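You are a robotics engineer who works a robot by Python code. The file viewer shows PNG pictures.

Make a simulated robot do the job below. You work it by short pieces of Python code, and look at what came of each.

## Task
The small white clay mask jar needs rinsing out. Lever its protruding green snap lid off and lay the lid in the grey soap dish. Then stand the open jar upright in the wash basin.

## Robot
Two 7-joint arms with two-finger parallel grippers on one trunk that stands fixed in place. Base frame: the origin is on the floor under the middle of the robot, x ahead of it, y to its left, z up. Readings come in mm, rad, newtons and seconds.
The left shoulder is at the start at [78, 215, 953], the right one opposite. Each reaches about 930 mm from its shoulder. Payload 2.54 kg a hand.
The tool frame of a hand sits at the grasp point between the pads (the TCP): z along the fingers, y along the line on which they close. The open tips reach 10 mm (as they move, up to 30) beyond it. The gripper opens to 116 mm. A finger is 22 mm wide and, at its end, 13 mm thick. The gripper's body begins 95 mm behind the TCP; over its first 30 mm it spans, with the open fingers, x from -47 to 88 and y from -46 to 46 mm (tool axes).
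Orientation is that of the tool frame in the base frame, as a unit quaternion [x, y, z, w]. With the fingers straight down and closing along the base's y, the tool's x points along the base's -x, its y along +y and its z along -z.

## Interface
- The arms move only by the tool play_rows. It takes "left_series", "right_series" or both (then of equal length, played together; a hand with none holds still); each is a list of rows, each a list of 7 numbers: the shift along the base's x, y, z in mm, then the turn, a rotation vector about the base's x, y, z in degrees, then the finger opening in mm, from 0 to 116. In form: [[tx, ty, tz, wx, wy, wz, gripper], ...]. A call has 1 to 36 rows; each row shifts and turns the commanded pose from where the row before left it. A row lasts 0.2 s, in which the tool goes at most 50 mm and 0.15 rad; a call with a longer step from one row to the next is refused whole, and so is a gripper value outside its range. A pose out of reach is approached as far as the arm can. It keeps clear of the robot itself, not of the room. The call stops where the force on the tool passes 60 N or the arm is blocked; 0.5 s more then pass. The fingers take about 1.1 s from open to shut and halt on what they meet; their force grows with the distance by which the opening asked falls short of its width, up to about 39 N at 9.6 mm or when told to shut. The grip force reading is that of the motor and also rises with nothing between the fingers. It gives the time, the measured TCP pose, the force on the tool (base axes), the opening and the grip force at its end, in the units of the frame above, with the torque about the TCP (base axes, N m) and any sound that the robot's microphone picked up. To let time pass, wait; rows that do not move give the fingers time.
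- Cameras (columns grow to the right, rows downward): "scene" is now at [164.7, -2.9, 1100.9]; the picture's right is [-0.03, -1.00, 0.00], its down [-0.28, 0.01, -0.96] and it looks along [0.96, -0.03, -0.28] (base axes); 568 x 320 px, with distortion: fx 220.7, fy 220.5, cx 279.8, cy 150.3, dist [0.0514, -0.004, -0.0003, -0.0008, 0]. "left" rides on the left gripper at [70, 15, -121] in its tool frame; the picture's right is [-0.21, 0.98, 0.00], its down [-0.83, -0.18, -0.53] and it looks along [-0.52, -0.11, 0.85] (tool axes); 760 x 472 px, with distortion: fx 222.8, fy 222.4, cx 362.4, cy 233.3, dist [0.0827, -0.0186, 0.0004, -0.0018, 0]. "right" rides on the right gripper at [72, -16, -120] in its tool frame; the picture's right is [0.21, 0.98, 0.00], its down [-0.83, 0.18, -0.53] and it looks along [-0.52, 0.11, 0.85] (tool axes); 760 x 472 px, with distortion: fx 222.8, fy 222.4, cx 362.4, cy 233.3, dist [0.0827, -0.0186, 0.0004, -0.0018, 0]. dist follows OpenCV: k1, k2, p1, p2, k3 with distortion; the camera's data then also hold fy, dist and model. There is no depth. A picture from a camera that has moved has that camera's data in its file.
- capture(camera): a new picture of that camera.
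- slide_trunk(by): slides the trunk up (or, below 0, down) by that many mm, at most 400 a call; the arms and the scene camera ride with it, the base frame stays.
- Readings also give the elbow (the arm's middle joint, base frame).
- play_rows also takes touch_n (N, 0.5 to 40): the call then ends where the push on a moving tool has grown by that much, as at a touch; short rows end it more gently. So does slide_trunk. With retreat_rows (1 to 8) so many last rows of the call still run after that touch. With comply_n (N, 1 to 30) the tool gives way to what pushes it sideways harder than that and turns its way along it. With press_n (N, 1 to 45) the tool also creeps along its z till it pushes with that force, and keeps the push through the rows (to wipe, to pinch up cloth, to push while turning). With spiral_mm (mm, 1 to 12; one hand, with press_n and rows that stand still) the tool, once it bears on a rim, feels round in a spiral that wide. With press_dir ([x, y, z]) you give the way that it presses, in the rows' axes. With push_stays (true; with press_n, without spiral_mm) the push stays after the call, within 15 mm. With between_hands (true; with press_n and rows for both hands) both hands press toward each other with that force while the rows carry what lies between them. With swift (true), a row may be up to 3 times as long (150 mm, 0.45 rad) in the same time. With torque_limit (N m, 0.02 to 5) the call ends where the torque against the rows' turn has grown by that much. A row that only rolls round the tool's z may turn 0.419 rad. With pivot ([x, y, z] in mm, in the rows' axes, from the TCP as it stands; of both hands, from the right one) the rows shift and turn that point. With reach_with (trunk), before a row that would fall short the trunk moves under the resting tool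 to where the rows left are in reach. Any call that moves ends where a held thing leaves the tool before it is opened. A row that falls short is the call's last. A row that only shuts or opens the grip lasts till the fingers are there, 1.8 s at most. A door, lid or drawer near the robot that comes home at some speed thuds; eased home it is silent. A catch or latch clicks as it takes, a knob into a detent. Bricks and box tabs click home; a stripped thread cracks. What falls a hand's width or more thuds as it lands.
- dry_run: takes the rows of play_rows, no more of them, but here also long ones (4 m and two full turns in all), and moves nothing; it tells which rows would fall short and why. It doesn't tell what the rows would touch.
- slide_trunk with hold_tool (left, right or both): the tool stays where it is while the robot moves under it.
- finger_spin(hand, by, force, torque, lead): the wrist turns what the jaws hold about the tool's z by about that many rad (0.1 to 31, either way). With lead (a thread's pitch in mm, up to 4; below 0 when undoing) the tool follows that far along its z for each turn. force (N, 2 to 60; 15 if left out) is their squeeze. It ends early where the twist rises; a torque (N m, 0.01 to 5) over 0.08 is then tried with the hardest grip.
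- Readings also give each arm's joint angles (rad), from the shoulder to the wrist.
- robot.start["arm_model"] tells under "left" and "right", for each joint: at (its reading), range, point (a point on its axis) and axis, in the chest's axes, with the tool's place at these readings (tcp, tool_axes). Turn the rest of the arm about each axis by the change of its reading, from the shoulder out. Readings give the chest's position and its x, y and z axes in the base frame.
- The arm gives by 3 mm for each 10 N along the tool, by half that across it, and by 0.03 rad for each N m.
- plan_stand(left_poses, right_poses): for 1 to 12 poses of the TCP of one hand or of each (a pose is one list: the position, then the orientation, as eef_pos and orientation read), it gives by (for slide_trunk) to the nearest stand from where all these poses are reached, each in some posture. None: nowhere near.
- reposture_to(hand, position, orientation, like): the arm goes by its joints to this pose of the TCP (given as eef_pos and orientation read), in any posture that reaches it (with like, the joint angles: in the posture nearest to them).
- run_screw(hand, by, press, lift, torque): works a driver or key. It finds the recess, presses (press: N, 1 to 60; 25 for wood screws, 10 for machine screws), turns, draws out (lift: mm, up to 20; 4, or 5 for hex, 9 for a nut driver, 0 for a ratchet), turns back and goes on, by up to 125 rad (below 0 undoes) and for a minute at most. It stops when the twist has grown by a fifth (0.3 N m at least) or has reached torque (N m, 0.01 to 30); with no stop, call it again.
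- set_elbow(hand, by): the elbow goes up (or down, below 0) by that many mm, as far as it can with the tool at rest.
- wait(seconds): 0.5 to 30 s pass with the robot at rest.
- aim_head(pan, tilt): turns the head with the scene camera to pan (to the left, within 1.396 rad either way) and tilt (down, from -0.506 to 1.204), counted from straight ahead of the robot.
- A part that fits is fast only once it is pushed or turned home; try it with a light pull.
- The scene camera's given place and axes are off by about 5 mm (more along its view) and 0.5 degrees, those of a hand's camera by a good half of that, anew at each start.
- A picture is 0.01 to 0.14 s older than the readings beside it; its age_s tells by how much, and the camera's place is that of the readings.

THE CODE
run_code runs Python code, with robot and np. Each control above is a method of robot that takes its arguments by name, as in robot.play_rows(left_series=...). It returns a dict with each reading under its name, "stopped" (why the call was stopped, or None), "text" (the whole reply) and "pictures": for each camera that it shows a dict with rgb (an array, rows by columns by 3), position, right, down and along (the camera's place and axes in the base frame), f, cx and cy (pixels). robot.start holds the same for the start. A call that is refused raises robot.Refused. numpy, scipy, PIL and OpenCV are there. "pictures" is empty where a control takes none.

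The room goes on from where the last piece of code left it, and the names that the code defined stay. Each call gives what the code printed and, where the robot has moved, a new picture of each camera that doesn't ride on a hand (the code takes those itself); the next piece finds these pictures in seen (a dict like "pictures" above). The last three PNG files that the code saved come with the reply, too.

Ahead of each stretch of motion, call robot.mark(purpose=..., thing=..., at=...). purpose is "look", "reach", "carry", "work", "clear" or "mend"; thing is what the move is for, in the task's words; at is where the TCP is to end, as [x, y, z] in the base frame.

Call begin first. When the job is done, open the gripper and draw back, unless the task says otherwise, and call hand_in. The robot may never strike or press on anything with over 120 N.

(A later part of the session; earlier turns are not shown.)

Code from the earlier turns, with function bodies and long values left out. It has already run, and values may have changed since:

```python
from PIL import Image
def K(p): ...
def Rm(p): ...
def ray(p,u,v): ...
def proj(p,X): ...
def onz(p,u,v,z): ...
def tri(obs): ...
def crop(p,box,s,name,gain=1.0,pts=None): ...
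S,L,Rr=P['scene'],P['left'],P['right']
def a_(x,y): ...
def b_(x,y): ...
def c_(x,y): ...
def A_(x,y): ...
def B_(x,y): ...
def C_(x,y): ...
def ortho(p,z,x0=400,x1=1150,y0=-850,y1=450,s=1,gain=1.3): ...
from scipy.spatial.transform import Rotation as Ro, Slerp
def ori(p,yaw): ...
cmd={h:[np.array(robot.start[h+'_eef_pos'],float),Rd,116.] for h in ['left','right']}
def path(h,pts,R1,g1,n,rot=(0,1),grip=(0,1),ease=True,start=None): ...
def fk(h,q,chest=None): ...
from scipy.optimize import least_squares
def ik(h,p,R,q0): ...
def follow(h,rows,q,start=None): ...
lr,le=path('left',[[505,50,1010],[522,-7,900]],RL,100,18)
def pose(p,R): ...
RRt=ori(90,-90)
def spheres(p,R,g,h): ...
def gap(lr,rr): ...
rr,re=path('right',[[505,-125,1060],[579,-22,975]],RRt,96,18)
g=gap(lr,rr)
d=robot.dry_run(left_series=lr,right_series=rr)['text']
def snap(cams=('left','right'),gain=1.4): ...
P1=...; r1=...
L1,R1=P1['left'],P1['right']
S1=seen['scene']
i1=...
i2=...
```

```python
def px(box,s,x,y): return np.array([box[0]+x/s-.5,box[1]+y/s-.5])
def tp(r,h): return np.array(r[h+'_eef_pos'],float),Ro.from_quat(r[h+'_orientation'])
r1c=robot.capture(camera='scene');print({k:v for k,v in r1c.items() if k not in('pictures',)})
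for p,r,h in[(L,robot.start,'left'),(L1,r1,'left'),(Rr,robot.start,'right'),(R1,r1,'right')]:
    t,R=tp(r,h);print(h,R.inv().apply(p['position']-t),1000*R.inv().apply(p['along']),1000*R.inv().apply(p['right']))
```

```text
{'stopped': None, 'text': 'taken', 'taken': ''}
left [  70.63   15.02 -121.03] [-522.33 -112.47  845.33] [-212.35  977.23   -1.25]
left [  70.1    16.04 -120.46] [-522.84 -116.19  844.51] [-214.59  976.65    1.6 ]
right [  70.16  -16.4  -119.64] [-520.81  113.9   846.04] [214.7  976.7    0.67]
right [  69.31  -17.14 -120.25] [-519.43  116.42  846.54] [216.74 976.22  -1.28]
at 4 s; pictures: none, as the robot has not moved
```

```python
views={'S':(S,'s'),'L0':(L,'l'),'R0':(Rr,'r'),'L1':(L1,'l'),'R1':(R1,'r')}
tcps={'L0':tp(robot.start,'left'),'R0':tp(robot.start,'right'),'L1':tp(r1,'left'),'R1':tp(r1,'right')}
opn={'L0':116.2,'R0':116.3,'L1':101.7,'R1':96.8}
tips=[]
def addtips(v,t,box,s,lst):
    for (sx,sy),q in lst: tips.append((v,t,sx,sy,px(box,s,*q)))
C4=[(1,-1),(-1,-1),(1,1),(-1,1)]
addtips('L0','L0',(220,165),5,zip(C4,[(275,298),(340,425),(1170,118),(1168,272)]))
addtips('R0','R0',(200,160-125),5,zip(C4,[(358,728),(360,888),(1247,911),(1185,1042)]))
addtips('L1','L1',(230,170),5,zip(C4,[(294,240),(350,357),(1042,88),(1047,228)]))
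addtips('R1','R1',(200,50),5,zip(C4,[(455,648),(452,788),(1163,793),(1106,922)]))
addtips('L1','R1',(230,170),5,[((1,1),(838,458)),((-1,1),(742,472)),((1,-1),(720,662)),((-1,-1),(584,668))])
addtips('R1','L1',(200,50),5,[((0,1),(704,205))])
label=[('S',a_(996,287)[1:]),('L0',b_(349,606)[1:]),('R0',c_(381,476)[1:]),('R1',px((310,115),10,511,565))]
bl=(300,115);br=(310,115)
lid=[('R1',px(br,10,*q)) for q in[(147,540),(873,540),(500,168),(515,912),(252,275),(765,275),(258,802),(768,800)]]
lid+=[('L1',px(bl,10,*q)) for q in[(257,920),(1028,762),(620,782),(640,893),(400,830),(420,948),(880,735),(900,843)]]
lid+=[('L0',b_(*q)[1:]) for q in[(192,590),(512,620),(330,460),(375,742)]]+[('R0',c_(*q)[1:]) for q in[(217,470),(547,460),(380,335),(380,592)]]+[('S',a_(*q)[1:]) for q in[(840,295),(1150,295),(995,210),(995,395)]]
body=[('L1',px(bl,10,*q)) for q in[(190,420),(270,790),(900,290),(962,660),(500,198),(700,167),(330,255)]]+[('R0',c_(*q)[1:]) for q in[(222,350),(503,330),(365,208)]]+[('S',a_(*q)[1:]) for q in[(857,430),(1133,430),(995,562)]]+[('R1',px(br,10,510,143))]
edge=[('S',A_(200,917)[1:]),('S',a_(700,766)[1:]),('L0',B_(900,25)[1:]),('L0',b_(420,122)[1:]),('R0',C_(1220,290)[1:]),('R0',c_(745,55)[1:]),('L1',px((0,0),2,680,166)),('L1',px((0,0),2,1050,3)),('R1',px((200,50),5,406,340))]
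ribs=[[('S',a_(472,492)[1:]),('L0',b_(850,380)[1:]),('R0',c_(862,376)[1:])],[('S',a_(272,500)[1:]),('L0',b_(1030,348)[1:]),('R0',c_(1045,403)[1:])],[('S',a_(508,398)[1:]),('L0',b_(895,530)[1:]),('R0',c_(790,497)[1:])]]
def bundle(verbose=True):
    spec={'jar':([579,-19,884,874,36,33,830,488],None),'w':([10.],[2.])}
    for c in 'slr': spec['m'+c]=([0]*6,[4,4,6,.008,.008,.008] if c=='s' else [2,2,3,.005,.005,.005])
    for v in views: spec['v'+v]=([0]*6,[.5]*3+[.0015]*3)
    for t in tcps: spec['t'+t]=([0]*6,[.7]*3+[.002]*3);spec['e'+t]=([10 if opn[t]>115 else 20,opn[t]],[1.5 if opn[t]>115 else 10,1])
    for i in range(len(ribs)): spec['rib%d'%i]=([580,120,838],None)
    idx={};k=0
    for n,(a,_) in spec.items(): idx[n]=slice(k,k+len(a));k+=len(a)
    x0=np.concatenate([np.array(a,float) for a,_ in spec.values()])
    th=np.linspace(0,2*np.pi,90,endpoint=False);cs=np.c_[np.cos(th),np.sin(th)];th2=np.linspace(0,2*np.pi,720,endpoint=False);N=np.c_[np.cos(th2),np.sin(th2)]
    def cam(x,v):
        p,c=views[v];return corr(p,x[idx['m'+c]]+x[idx['v'+v]])
    def f(x):
        Cs={v:cam(x,v) for v in views};jx,jy,zt,zb,Rl,Rj,zc,xe=x[idx['jar']];o=[]
        ring=lambda R,z:np.c_[cs*R+[jx,jy],np.full(len(cs),z)]
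        for v,t,sx,sy,q in tips:
            T,R=tcps[t];d=x[idx['t'+t]];e,g=x[idx['e'+t]]
            o+=list((proj(Cs[v],T+d[:3]+(Ro.from_rotvec(d[3:])*R).apply([sx*x[idx['w']][0],sy*g/2,e]))[0]-q)/.8)
        for v,q in label:
            u=proj(Cs[v],ring(22.5,zt-1.5));o+=list(((u.max(0)+u.min(0))/2-q)/.4)
        for obs,X in((lid,np.r_[ring(Rl-1,zt),ring(Rl,zt-1.5),ring(Rl,zb)]),(body,np.r_[ring(Rj,zb),ring(Rj,zc+1.5),ring(Rj-1.5,zc)])):
            H={v:(proj(Cs[v],X)@N.T).max(0) for v in set(a for a,_ in obs)}
            for v,q in obs: o.append((N@np.array(q)-H[v]).max()/.5)
        for v,q in edge:
            a,d=ray(Cs[v],*q);n=np.cross(d,[0,1,0]);n/=np.linalg.norm(n);D=np.array([xe,a[1],zc-.5])-a
            o.append(D@n/np.linalg.norm(D)*222/.8)
        for i,ob in enumerate(ribs):
            for v,q in ob:o+=list((proj(Cs[v],x[idx['rib%d'%i]])[0]-q)/.8)
        no=len(o)
        for n,(a,s) in spec.items():
            if s is not None:o+=list((x[idx[n]]-a)/s)
        return np.array(o)
    sc=np.concatenate([np.array(s if s is not None else [1]*len(a),float) for a,s in spec.values()])
    s=least_squares(lambda y:f(x0+(y-100)*sc),np.full(len(x0),100.),diff_step=1e-4,loss='soft_l1',f_scale=2,max_nfev=25)
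    x=x0+(s.x-100)*sc;sd=np.sqrt(np.diag(np.linalg.inv(s.jac.T@s.jac)))*sc
    np.set_printoptions(precision=3,suppress=True,linewidth=160)
    for n in spec:
        if verbose and n[0]!='v':print(n,x[idx[n]],'+-',sd[idx[n]].round(2))
    print('rms',np.sqrt(np.mean(s.fun**2)),np.abs(s.fun).max())
    return {n:x[idx[n]] for n in spec}
def corr(p,e):
    M=Rm(p);q=dict(p);q['position']=p['position']+M.T@e[:3];M2=Ro.from_rotvec(e[3:]).as_matrix()@M
    q['right'],q['down'],q['along']=M2;return q
B=bundle()
```

```text
jar [579.885 -20.041 884.247 876.105  34.762  30.679 833.333 489.325] +- [0.62 0.51 0.79 0.74 0.21 0.25 0.83 0.8 ]
w [10.768] +- [0.15]
ms [ 2.218  3.906 12.296  0.01  -0.003  0.004] +- [2.83 3.19 3.42 0.01 0.01 0.01]
ml [ 0.586 -1.761 -0.691 -0.     0.006 -0.002] +- [0.75 0.92 1.09 0.   0.   0.  ]
mr [ 1.501  2.959 -1.347  0.009  0.     0.002] +- [0.87 0.96 1.14 0.   0.   0.  ]
tL0 [-0.291  0.259  0.014  0.     0.     0.   ] +- [0.6  0.56 0.67 0.   0.   0.  ]
eL0 [  9.934 116.557] +- [1.12 0.85]
tR0 [ 0.134 -0.225 -0.029 -0.    -0.     0.   ] +- [0.6  0.55 0.67 0.   0.   0.  ]
eR0 [ 10.136 115.878] +- [1.16 0.86]
tL1 [ 0.38   0.461  0.622  0.    -0.    -0.   ] +- [0.71 0.5  0.66 0.   0.   0.  ]
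eL1 [ 20.915 103.717] +- [1.16 0.81]
tR1 [-1.004 -1.007  0.007 -0.    -0.     0.001] +- [0.61 0.53 0.7  0.   0.   0.  ]
eR1 [19.605 97.717] +- [1.09 0.67]
rib0 [566.928  97.026 840.405] +- [2.22 1.35 2.53]
rib1 [567.225 140.682 839.807] +- [2.22 1.5  2.64]
rib2 [609.478  97.745 838.752] +- [2.7  1.43 2.77]
rms 0.6176745949785389 2.049270626297499
at 4 s; pictures: none, as the robot has not moved
```

```python
RL2=ori(18,-10); tl=np.array([580,-20,853.5])-14*RL2.apply([0,0,1])
lr,le=path('left',[tl],RL2,86,8,grip=(0,.5))
rr,re=path('right',[[578.5,-19.5,901.5]],RRt,88,11)
lr+=[[0,0,0,0,0,0,g] for g in(72,62,48)];le[2]=48
print(tl,robot.dry_run(left_series=lr,right_series=rr)['text'])
robot.mark(purpose='reach',thing='clay mask jar',at=[float(v) for v in tl])
r=robot.play_rows(left_series=lr,right_series=rr);cmd['left']=le;cmd['right']=re;print(r['text']);r2=r
P2=snap(gain=1.8)
```

```text
[566.887 -17.688 857.826] every row is in reach
time: 7.0
left_eef_pos: [566.1, -16.6, 858.4]
left_orientation: [0.072, 0.806, -0.051, 0.585]
left_force: [0.1, 0.6, -0.5]
left_ft_torque: [0.01, 0.06, 0.0]
left_opening: 60.8
left_gripper_force: 38.5
left_joint angles: [2.26, 0.206, -2.258, 2.257, -2.627, 1.3, -0.84]
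left_elbow: [354.3, 270.9, 1165.9]
right_eef_pos: [579.4, -20.3, 900.2]
right_orientation: [0.708, 0.706, -0.002, 0.0]
right_force: [0.4, 0.2, -0.1]
right_ft_torque: [0.02, 0.01, 0.0]
right_opening: 88.0
right_gripper_force: 0.0
right_joint angles: [2.231, 0.223, -2.066, 1.325, -0.871, 1.471, -0.668]
right_elbow: [358.1, -275.7, 1158.3]
left joints allow a turn about the tool's z of: [1.396, -4.363]
right joints allow a turn about the tool's z of: [3.84, -2.443]
trunk travel left (down, up): [-190.0, 99.0]
chest position: [46.8, 0.2, 953.4]
chest axes: [[1.0, 0.0, 0.0], [0.0, 1.0, -0.0001], [0.0, 0.0001, 1.0]]
head pan, tilt: [-0.03, 0.286]
at 7 s; pictures: scene, left.png, right.png
```

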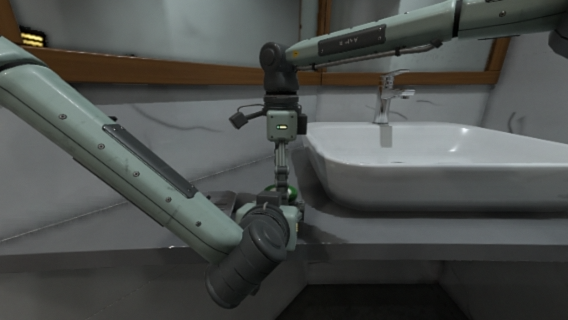

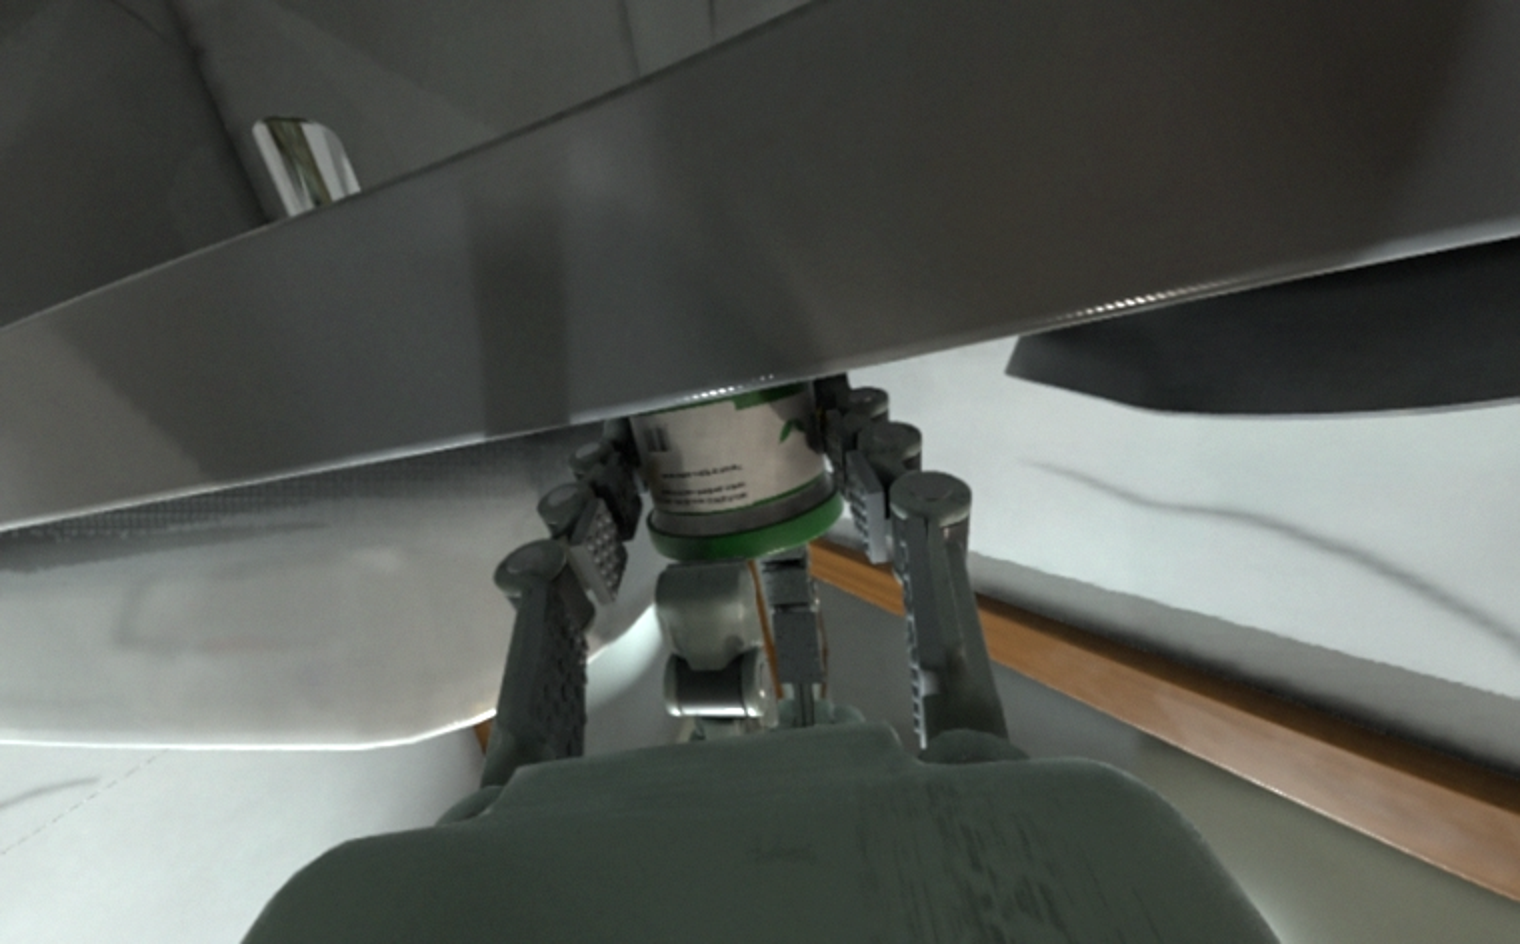

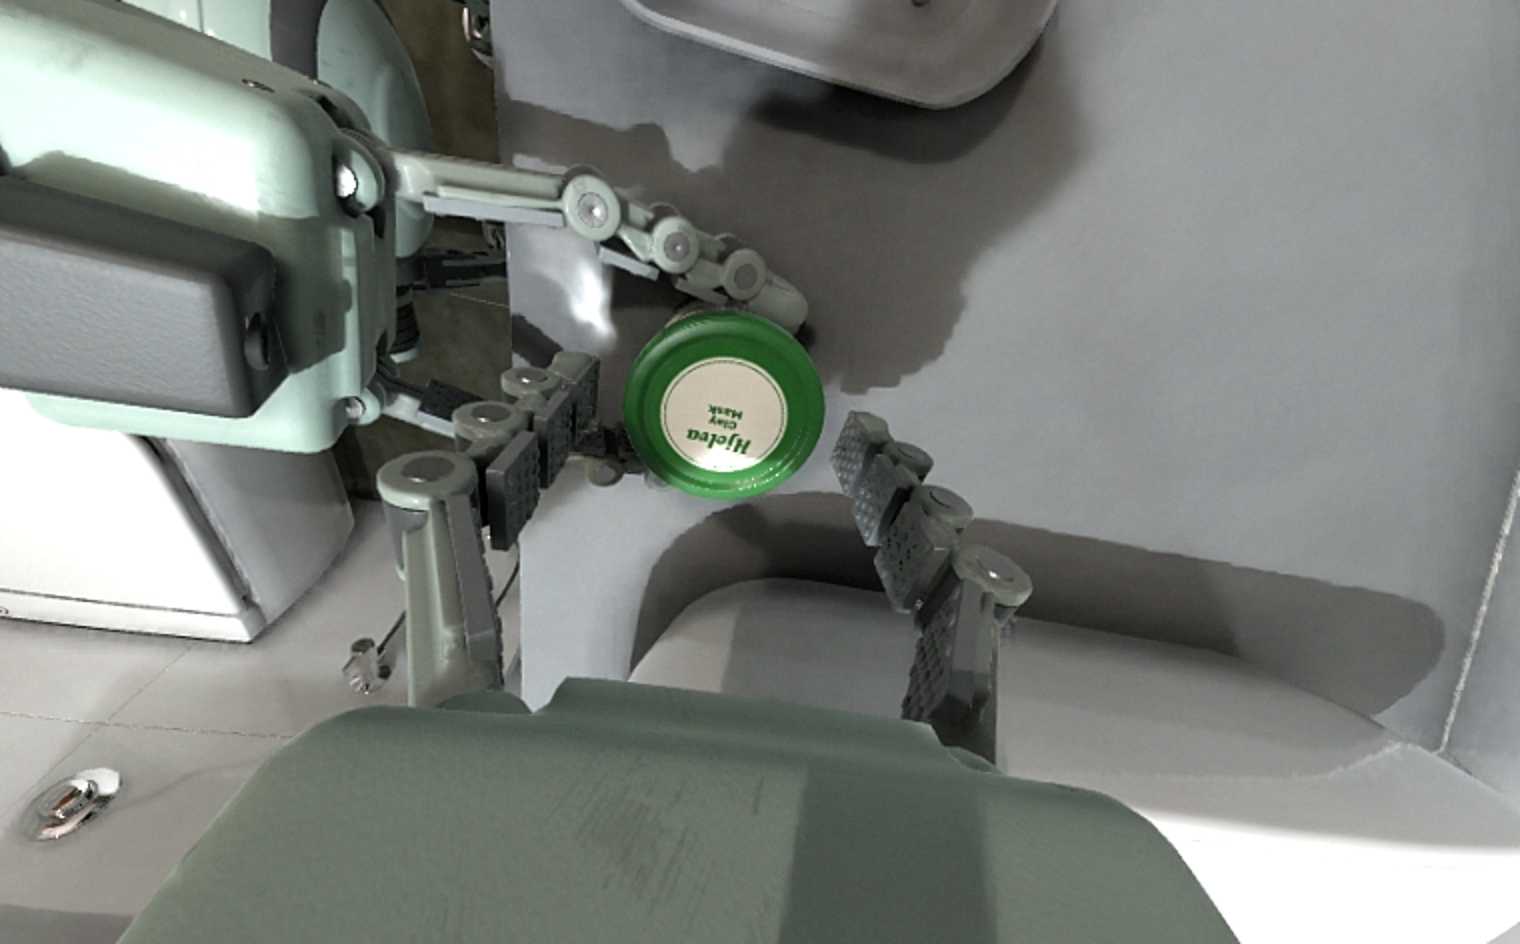

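```python
L2,R2=P2['left'],P2['right']
def ringpts(c,R,z,n=48):
    t=np.linspace(0,2*np.pi,n,endpoint=False);return np.c_[c[0]+R*np.cos(t),c[1]+R*np.sin(t),np.full(n,z)]
jx,jy,zt,zb,Rl,Rj,zc,xe=B['jar']
T,R=tp(r2,'right');tipsX=np.array([T+R.apply([sx*10.8,sy*44,22.5]) for sx,sy in C4])
X=np.r_[ringpts((jx,jy),Rl,zt-1),ringpts((jx,jy),Rl,zb),tipsX]
crop(L2,(300,185,440,315),8,'a.png',2.8,proj(corr(L2,B['ml']),X))
crop(R2,(265,135,465,275),7,'b.png',2,proj(corr(R2,B['mr']),X))
```

```text
at 7 s; pictures: a.png, b.png
```

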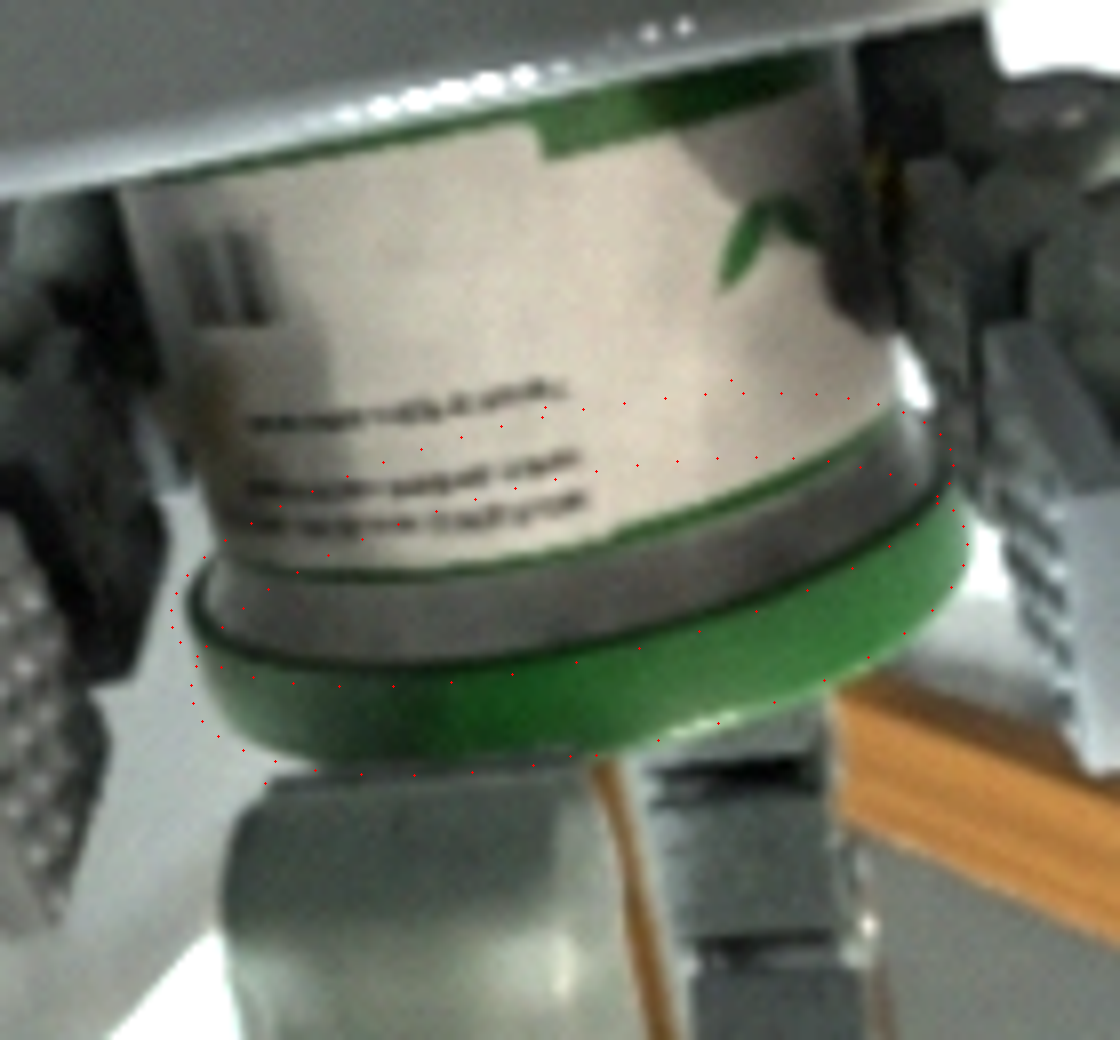

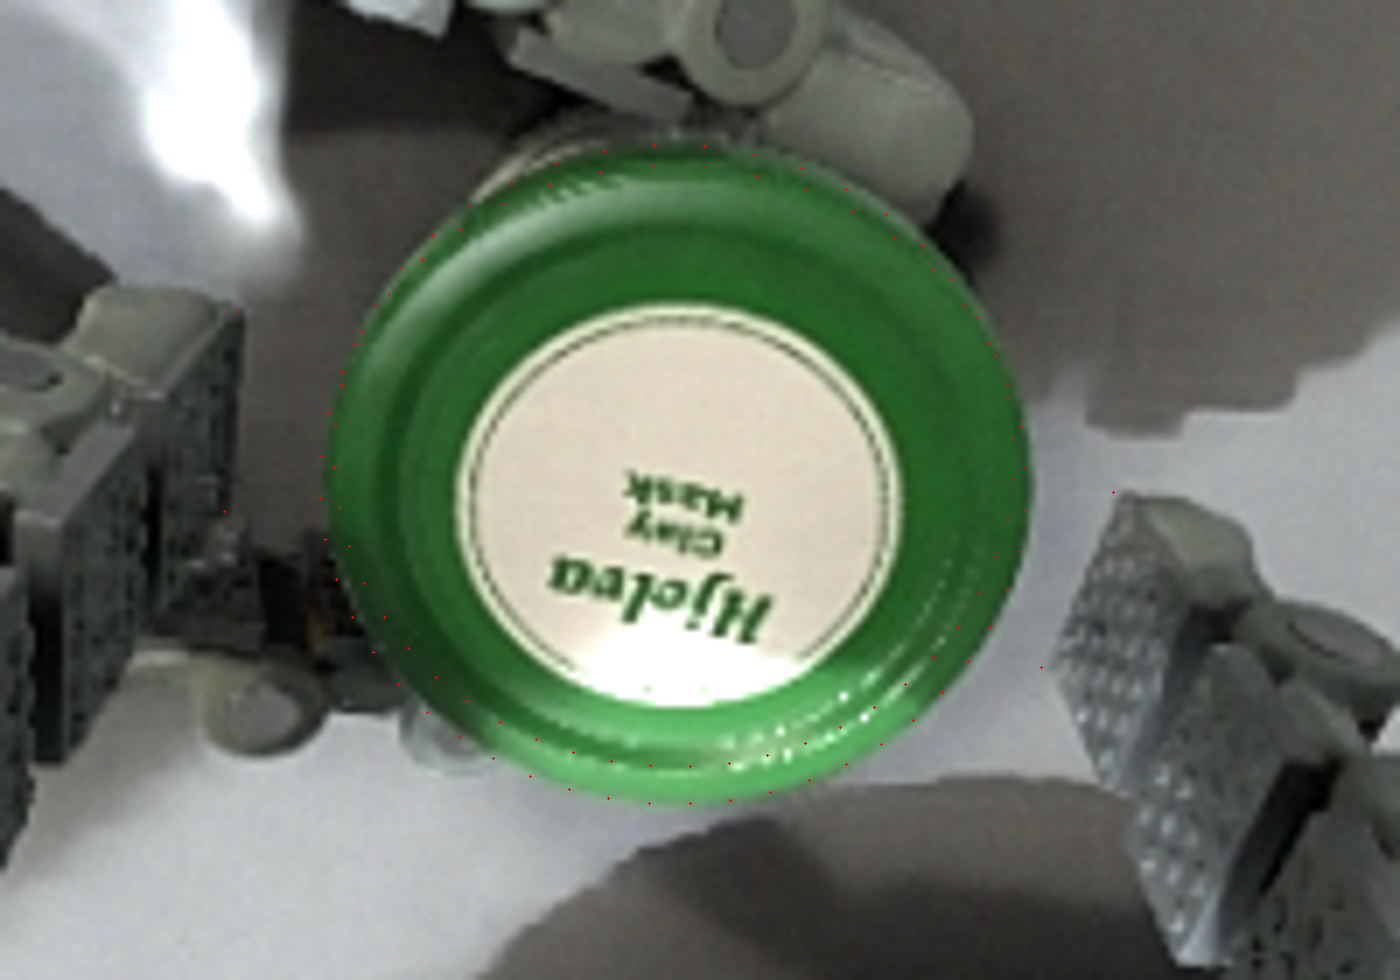

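```python
def brief(r):
    print('t',r['time'],'stop',r['stopped'],[ (k,r[k]) for k in r if 'sound' in k or 'hear' in k])
    for h in('left','right'):print(' ',h,r[h+'_eef_pos'],r[h+'_orientation'],'F',r[h+'_force'],'T',r[h+'_ft_torque'],r[h+'_opening'],r[h+'_gripper_force'])
robot.mark(purpose='reach',thing='green snap lid',at=[579,-19.5,900])
r=robot.play_rows(right_series=[[.3,0,-.8,0,0,0,78],[.3,0,-.7,0,0,0,70],[0,0,0,0,0,0,56]]);cmd['right']=[cmd['right'][0]+[.6,0,-1.5],RRt,56];brief(r)
piv=np.array([614.5,-19.5,881.])
def lever(n,deg,dz=0,ldz=0):
    p,R,g=cmd['right'];rows=[]
    for i in range(n):
        w=Ro.from_euler('y',deg,degrees=True);p2=piv+w.apply(p-piv)+[0,0,dz];piv[2]+=dz
        rows.append([*map(float,p2-p),0,deg,0,g]);p=p2;R=w*R
    cmd['right']=[p,R,g];cmd['left'][0]=cmd['left'][0]+[0,0,ldz*n]
    return robot.play_rows(right_series=rows,left_series=[[0,0,ldz,0,0,0,48]]*n)
if 65<r['right_opening']<72:
    robot.mark(purpose='work',thing='green snap lid',at=[585,-19.5,908])
    r=lever(5,1.6,0,-.4);print(r['text'])
P3=snap(gain=2)
```

```text
t 8.6 stop None []
  left [566.0, -16.7, 858.4] [0.072, 0.806, -0.051, 0.585] F [0.6, 0.4, 0.3] T [0.02, 0.02, -0.02] 60.8 39.0
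  right [579.5, -20.3, 900.4] [0.708, 0.706, -0.002, 0.001] F [0.4, 0.9, 1.4] T [-0.02, 0.05, 0.04] 71.6 36.3
time: 9.9
left_eef_pos: [567.2, -17.6, 861.2]
left_orientation: [0.071, 0.805, -0.057, 0.586]
left_force: [-1.9, 2.9, 9.2]
left_ft_torque: [-0.28, 0.11, 0.02]
left_opening: 60.8
left_gripper_force: 39.0
left_joint angles: [2.26, 0.211, -2.257, 2.258, -2.634, 1.3, -0.834]
left_elbow: [353.6, 271.9, 1163.9]
right_eef_pos: [585.8, -20.0, 902.9]
right_orientation: [0.706, 0.706, -0.041, -0.044]
right_force: [3.2, -3.6, -3.1]
right_ft_torque: [0.07, -0.61, 0.05]
right_opening: 71.6
right_gripper_force: 35.7
right_joint angles: [2.168, 0.182, -2.047, 1.169, -0.81, 1.599, -0.745]
right_elbow: [372.2, -261.5, 1143.6]
left joints allow a turn about the tool's z of: [1.396, -4.363]
right joints allow a turn about the tool's z of: [4.014, -2.443]
trunk travel left (down, up): [-190.0, 99.0]
chest position: [46.5, 0.1, 953.4]
chest axes: [[1.0, 0.0, 0.0004], [0.0, 1.0, 0.0002], [-0.0004, -0.0002, 1.0]]
head pan, tilt: [-0.03, 0.286]
at 10 s; pictures: scene, left.png, right.png
```

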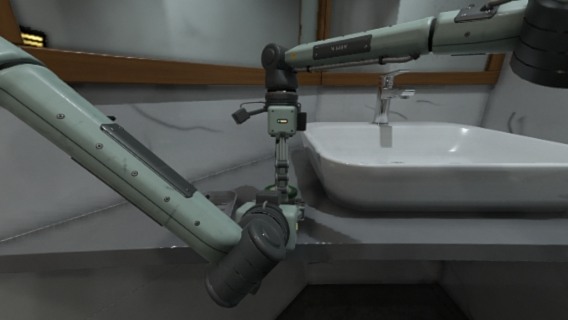

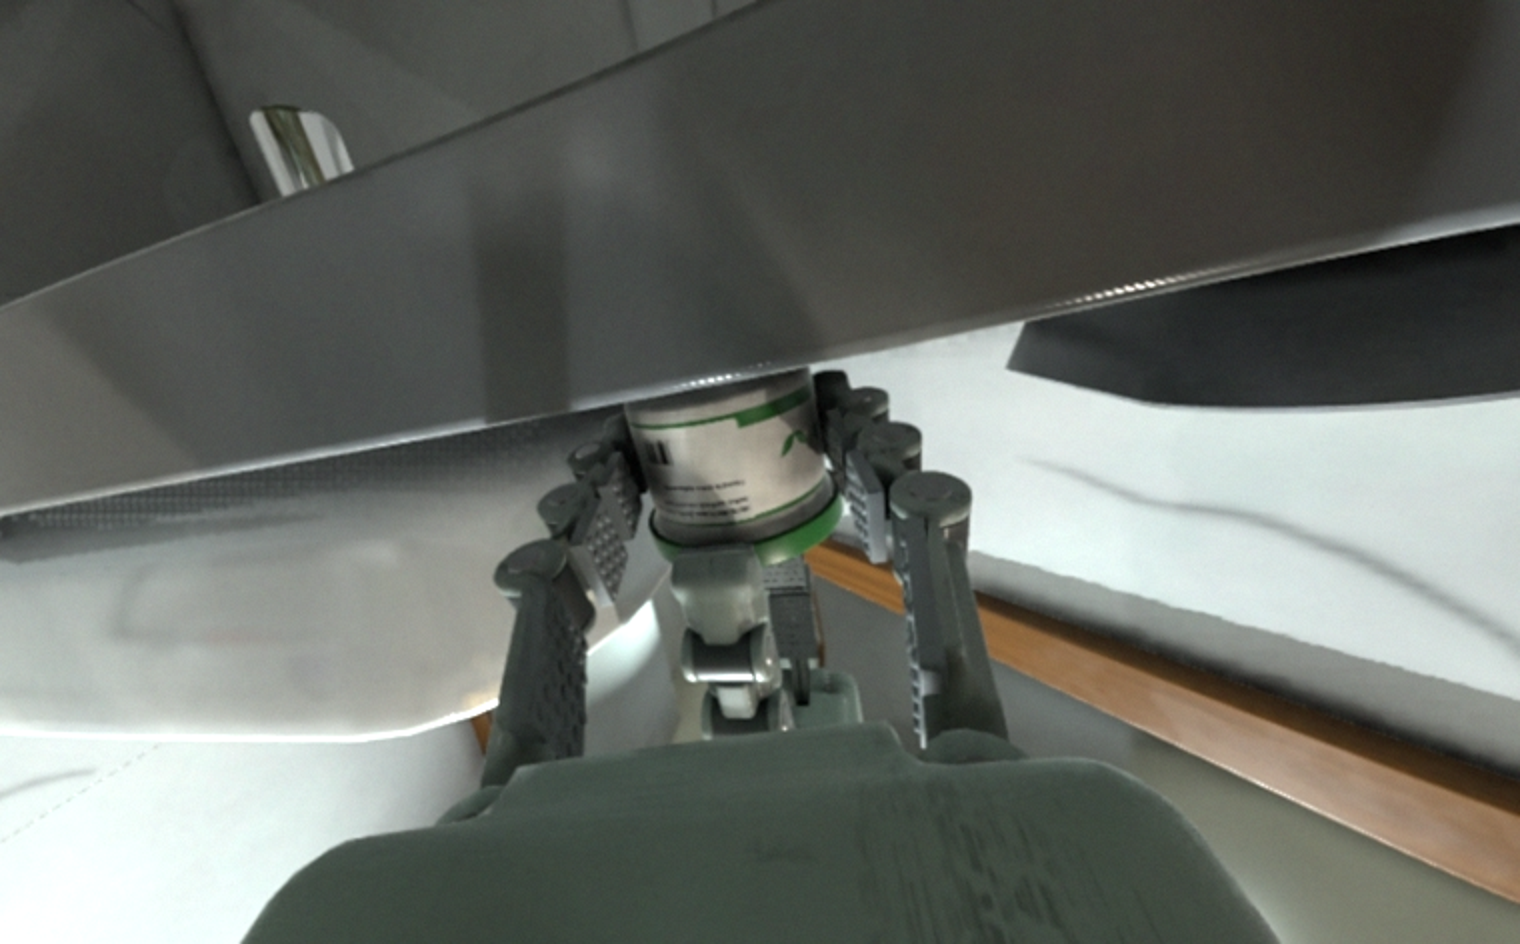

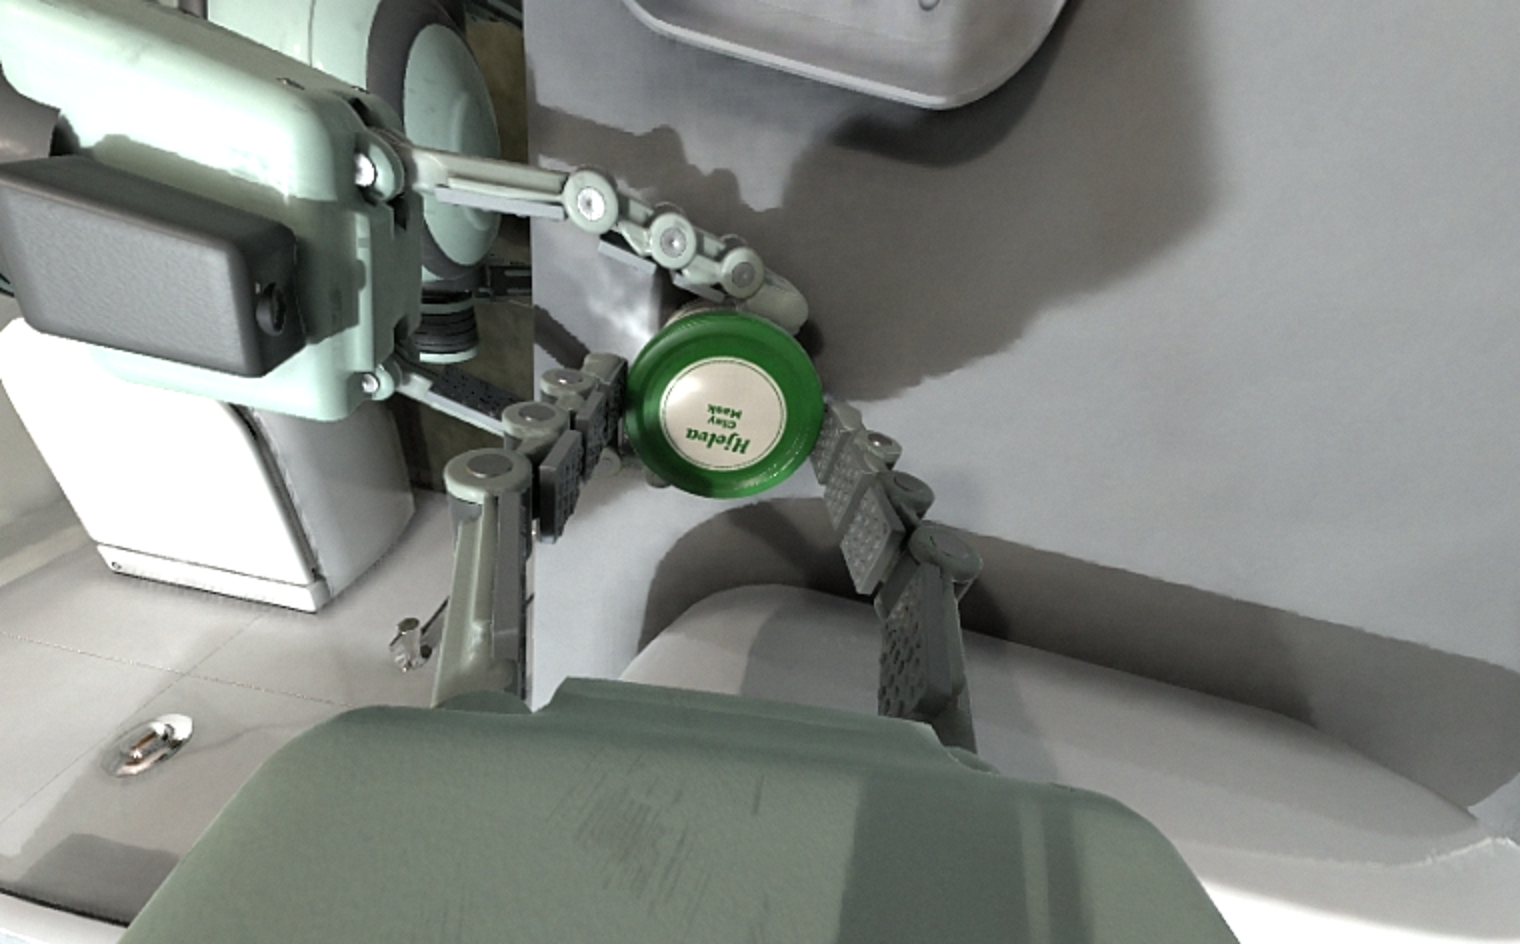

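```python
crop(P3['left'],(300,175,440,315),7,'a.png',2.8)
robot.mark(purpose='work',thing='green snap lid',at=[585,-19.5,907])
r=lever(6,0,.4,-1.2);print(r['text'])
P4={c:robot.capture(camera=c)['pictures'][c] for c in('left','right')}
crop(P4['left'],(300,175,440,315),7,'b.png',2.8);crop(P4['right'],(265,135,465,275),6,'c.png',2)
```

```text
time: 12.3
left_eef_pos: [565.7, -16.7, 857.4]
left_orientation: [0.072, 0.8, -0.055, 0.593]
left_force: [-4.5, 1.9, 13.8]
left_ft_torque: [-0.1, -0.3, 0.0]
left_opening: 60.8
left_gripper_force: 39.2
left_joint angles: [2.244, 0.199, -2.264, 2.26, -2.656, 1.328, -0.822]
left_elbow: [357.3, 268.9, 1156.1]
right_eef_pos: [583.9, -21.2, 906.2]
right_orientation: [0.705, 0.705, -0.049, -0.047]
right_force: [-0.7, -0.7, -0.3]
right_ft_torque: [-0.01, 0.01, 0.01]
right_opening: 71.6
right_gripper_force: 36.0
right_joint angles: [2.161, 0.169, -2.046, 1.14, -0.799, 1.627, -0.756]
right_elbow: [372.5, -255.4, 1139.3]
left joints allow a turn about the tool's z of: [2.618, -4.363]
right joints allow a turn about the tool's z of: [4.014, -2.269]
trunk travel left (down, up): [-190.0, 99.0]
chest position: [46.5, 0.8, 953.4]
chest axes: [[1.0, 0.0, 0.0018], [0.0, 1.0, -0.0002], [-0.0018, 0.0002, 1.0]]
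head pan, tilt: [-0.03, 0.286]
heard: pop
at 12 s; pictures: scene, a.png, b.png, c.png
```

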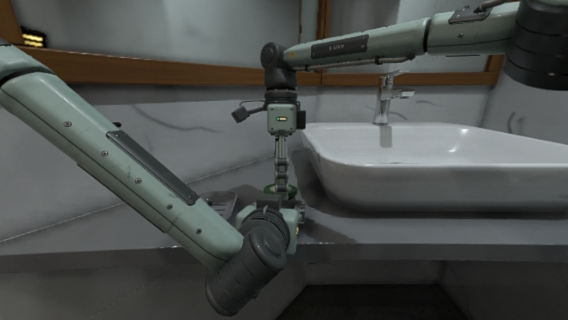

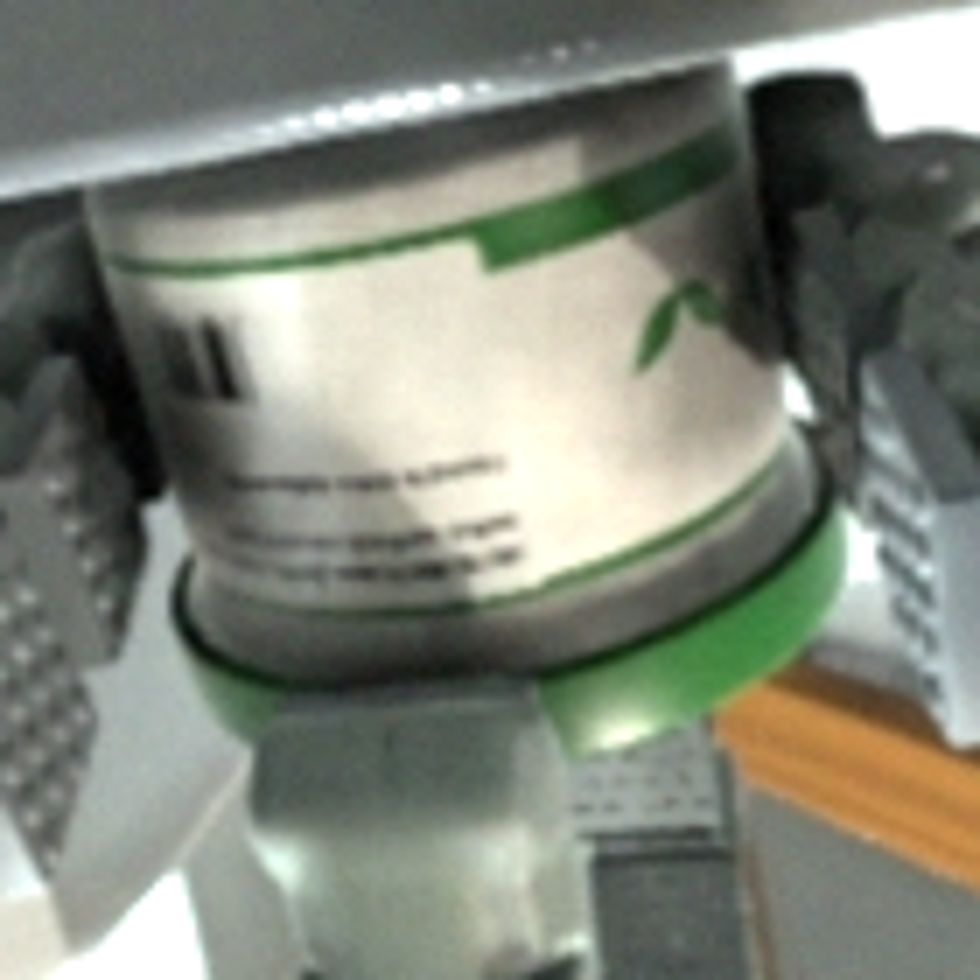

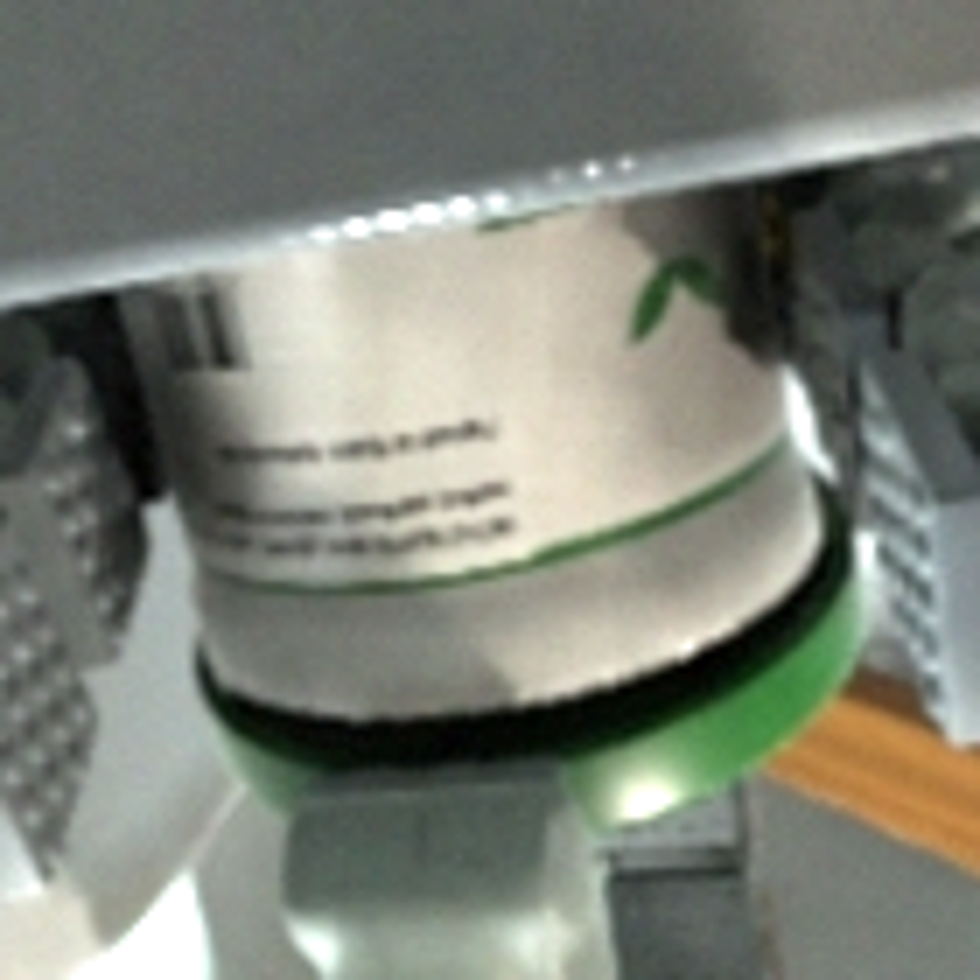

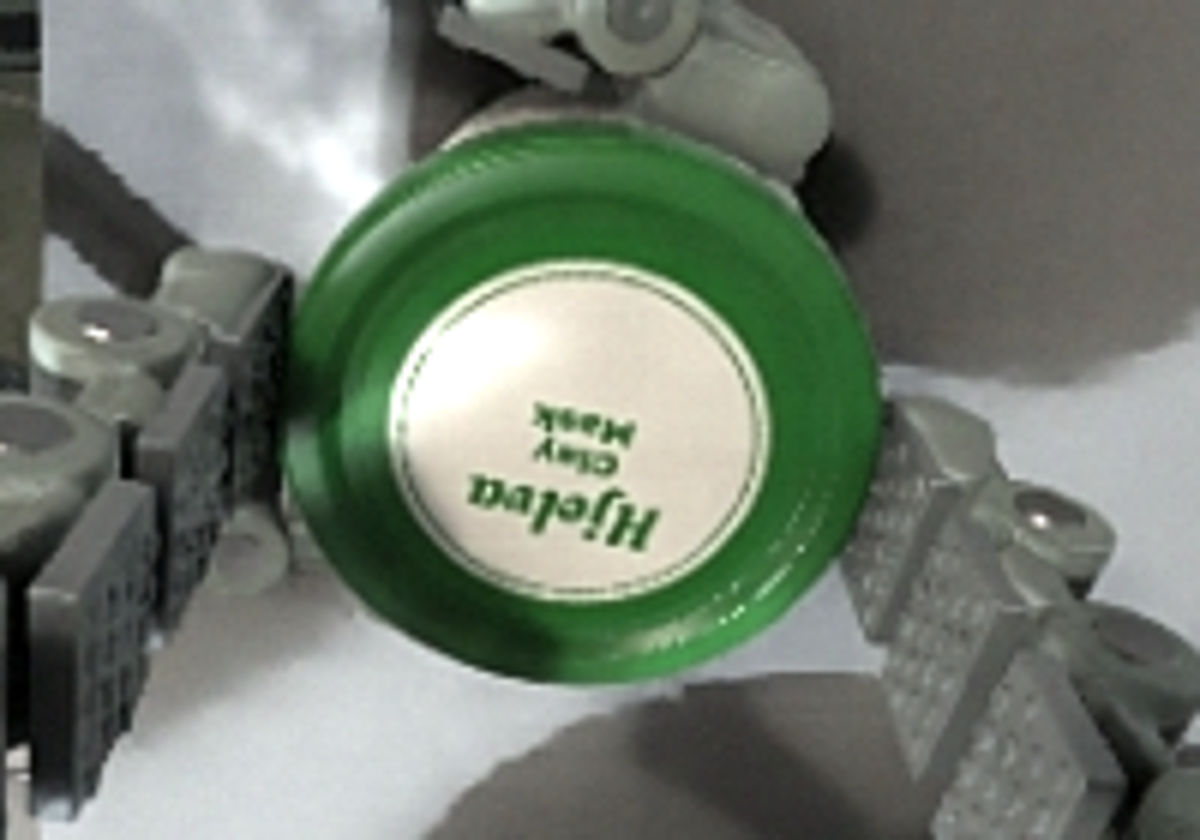

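```python
r4=r
Cc=lambda p,c,v=None:corr(p,B['m'+c]+(B['v'+v] if v else 0))
ims=[ortho(p,853,500,670,50,190,4,g) for p,g in[(Cc(L,'l','L0'),2.2),(Cc(Rr,'r','R0'),1.8),(Cc(R1,'r','R1'),2.2)]]
ims2=[ortho(p,z,500,670,50,190,4,g) for p,g,z in[(Cc(S,'s','S'),1.8,853),(Cc(L1,'l','L1'),2,853),(Cc(L,'l','L0'),2.2,839)]]
Image.fromarray(np.r_[np.concatenate(ims,1),np.concatenate(ims2,1)]).save('a.png')
```

```text
at 12 s; pictures: a.png
```

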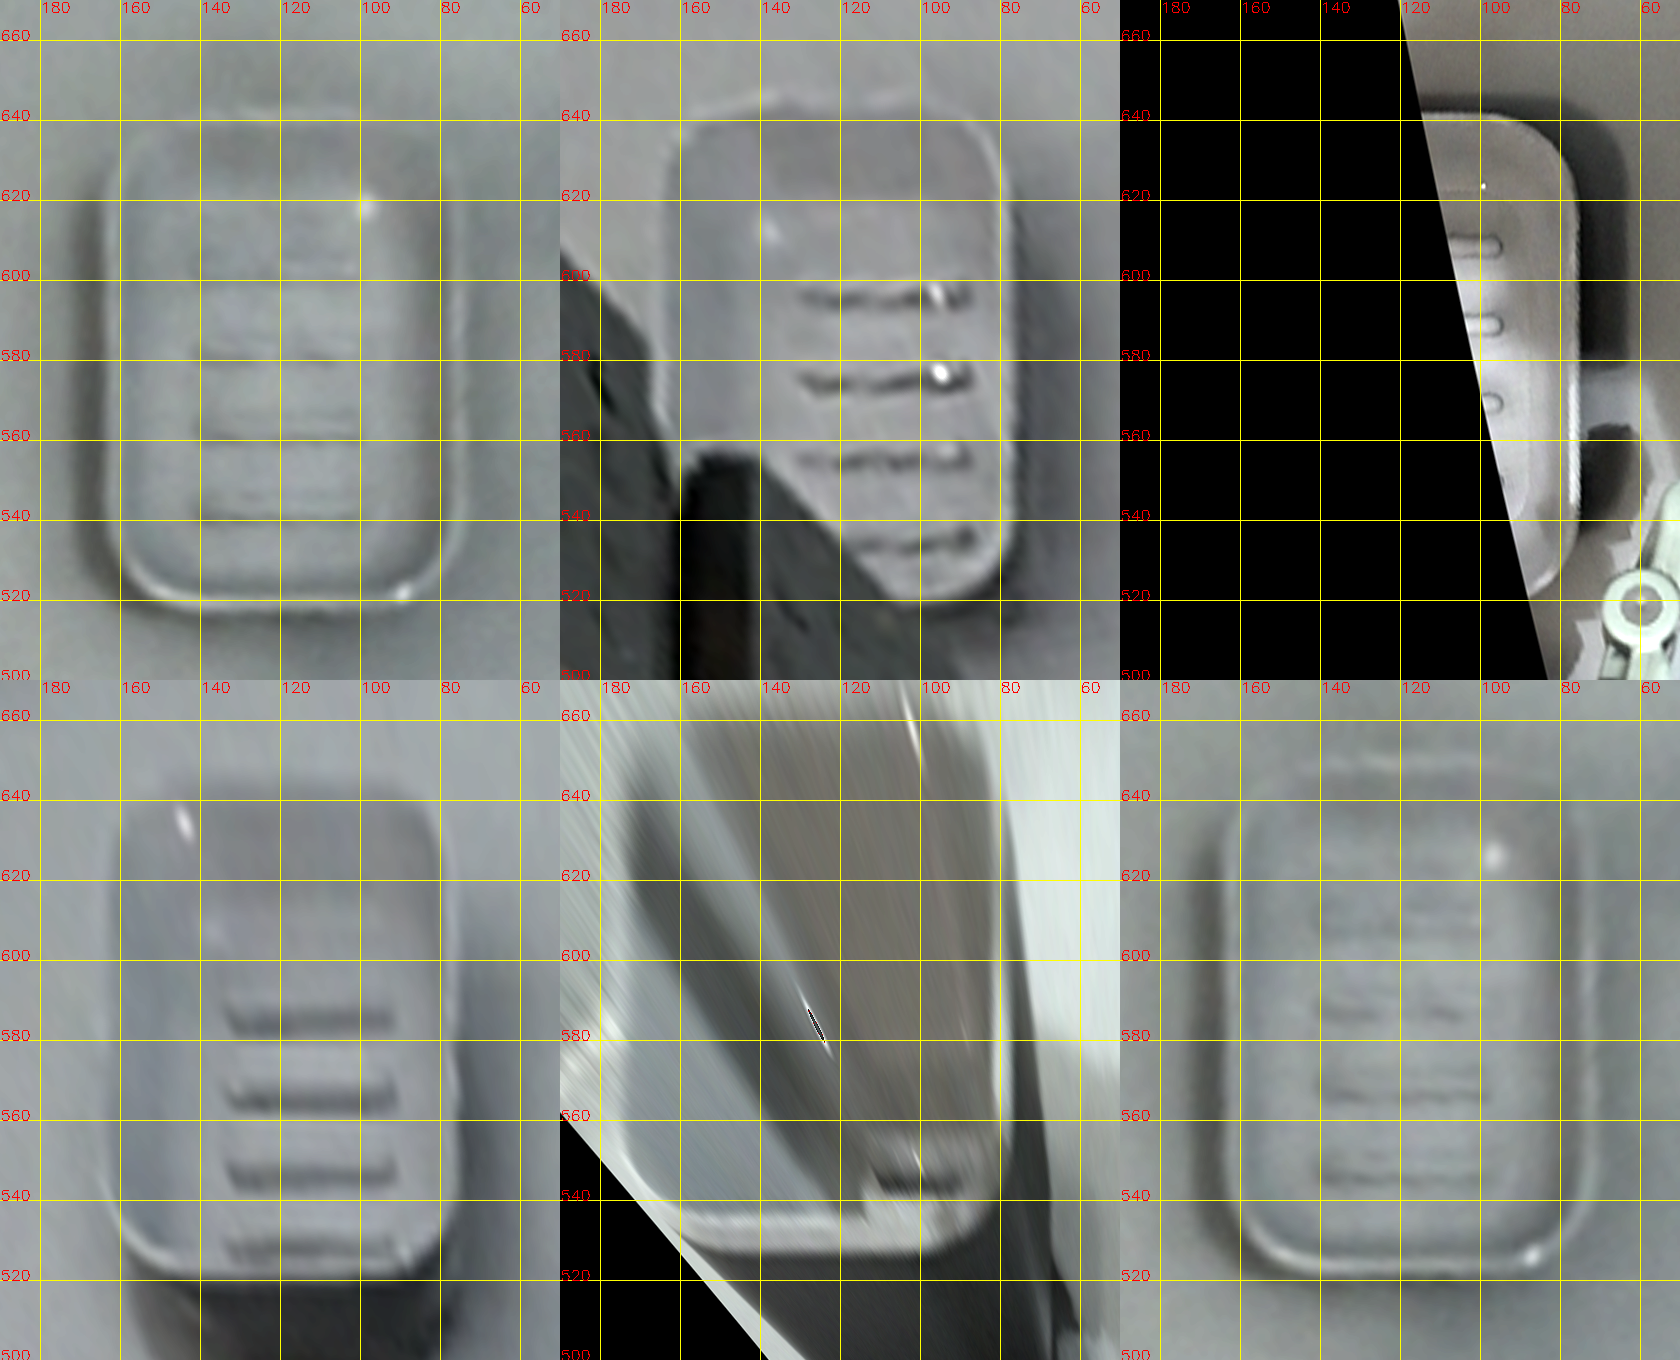

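```python
rr,re=path('right',[[584,-17,928],[582,45,932],[579.5,108,912],[579,120,892]],RRt,56,15,rot=(.08,.7))
lr=[[0,0,3,0,0,0,48]]*3+[[0,0,0,0,0,0,g] for g in(60,70,80,84)]
st=[cmd['left'][0]+[0,0,9],RL2,84]
l2,le=path('left',[[480,-2.5,875]],ori(24,-10),84,8,start=st);lr+=l2
d=robot.dry_run(left_series=lr,right_series=rr)['text'];print(d,gap(lr,rr),follow('left',lr,r4['left_joint angles']))
if 'every row' in d:
    robot.mark(purpose='carry',thing='green snap lid',at=[579.5,119.5,865])
    r=robot.play_rows(left_series=lr,right_series=rr);cmd['left']=le;cmd['right']=re;print(r['text']);r5=r
    P5=snap(gain=1.7)
```

```text
every row is in reach [29.117 32.718 33.031 32.015 31.081 28.673 24.674 24.447 27.806 32.834 39.997 45.656 48.815 51.739 54.467] (array([ 2.383,  0.249, -2.115,  2.475, -2.377,  1.362, -0.844]), np.float64(0.0007874797908413267), array([[ 320.527,  285.028, 1195.518],
       [ 268.54 ,   34.762,  970.503]]))
time: 16.4
left_eef_pos: [479.4, -1.5, 875.3]
left_orientation: [0.075, 0.835, -0.047, 0.544]
left_force: [-0.2, -0.9, -0.3]
left_ft_torque: [0.0, -0.01, -0.02]
left_opening: 84.0
left_gripper_force: 0.1
left_joint angles: [2.389, 0.25, -2.114, 2.478, -2.375, 1.361, -0.846]
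left_elbow: [320.9, 285.2, 1196.9]
right_eef_pos: [580.9, 117.1, 891.4]
right_orientation: [0.708, 0.706, 0.001, -0.001]
right_force: [-0.1, 0.3, -0.4]
right_ft_torque: [-0.02, 0.0, 0.01]
right_opening: 71.6
right_gripper_force: 36.0
right_joint angles: [2.145, -0.133, -2.026, 0.979, -0.81, 1.508, -0.618]
right_elbow: [370.9, -153.6, 1133.6]
left joints allow a turn about the tool's z of: [1.396, -4.712]
right joints allow a turn about the tool's z of: [3.84, -2.443]
trunk travel left (down, up): [-190.0, 99.0]
chest position: [48.4, 0.2, 953.9]
chest axes: [[1.0, 0.0, 0.0001], [0.0, 1.0, 0.0], [-0.0001, 0.0, 1.0]]
head pan, tilt: [-0.03, 0.286]
at 16 s; pictures: scene, left.png, right.png
```

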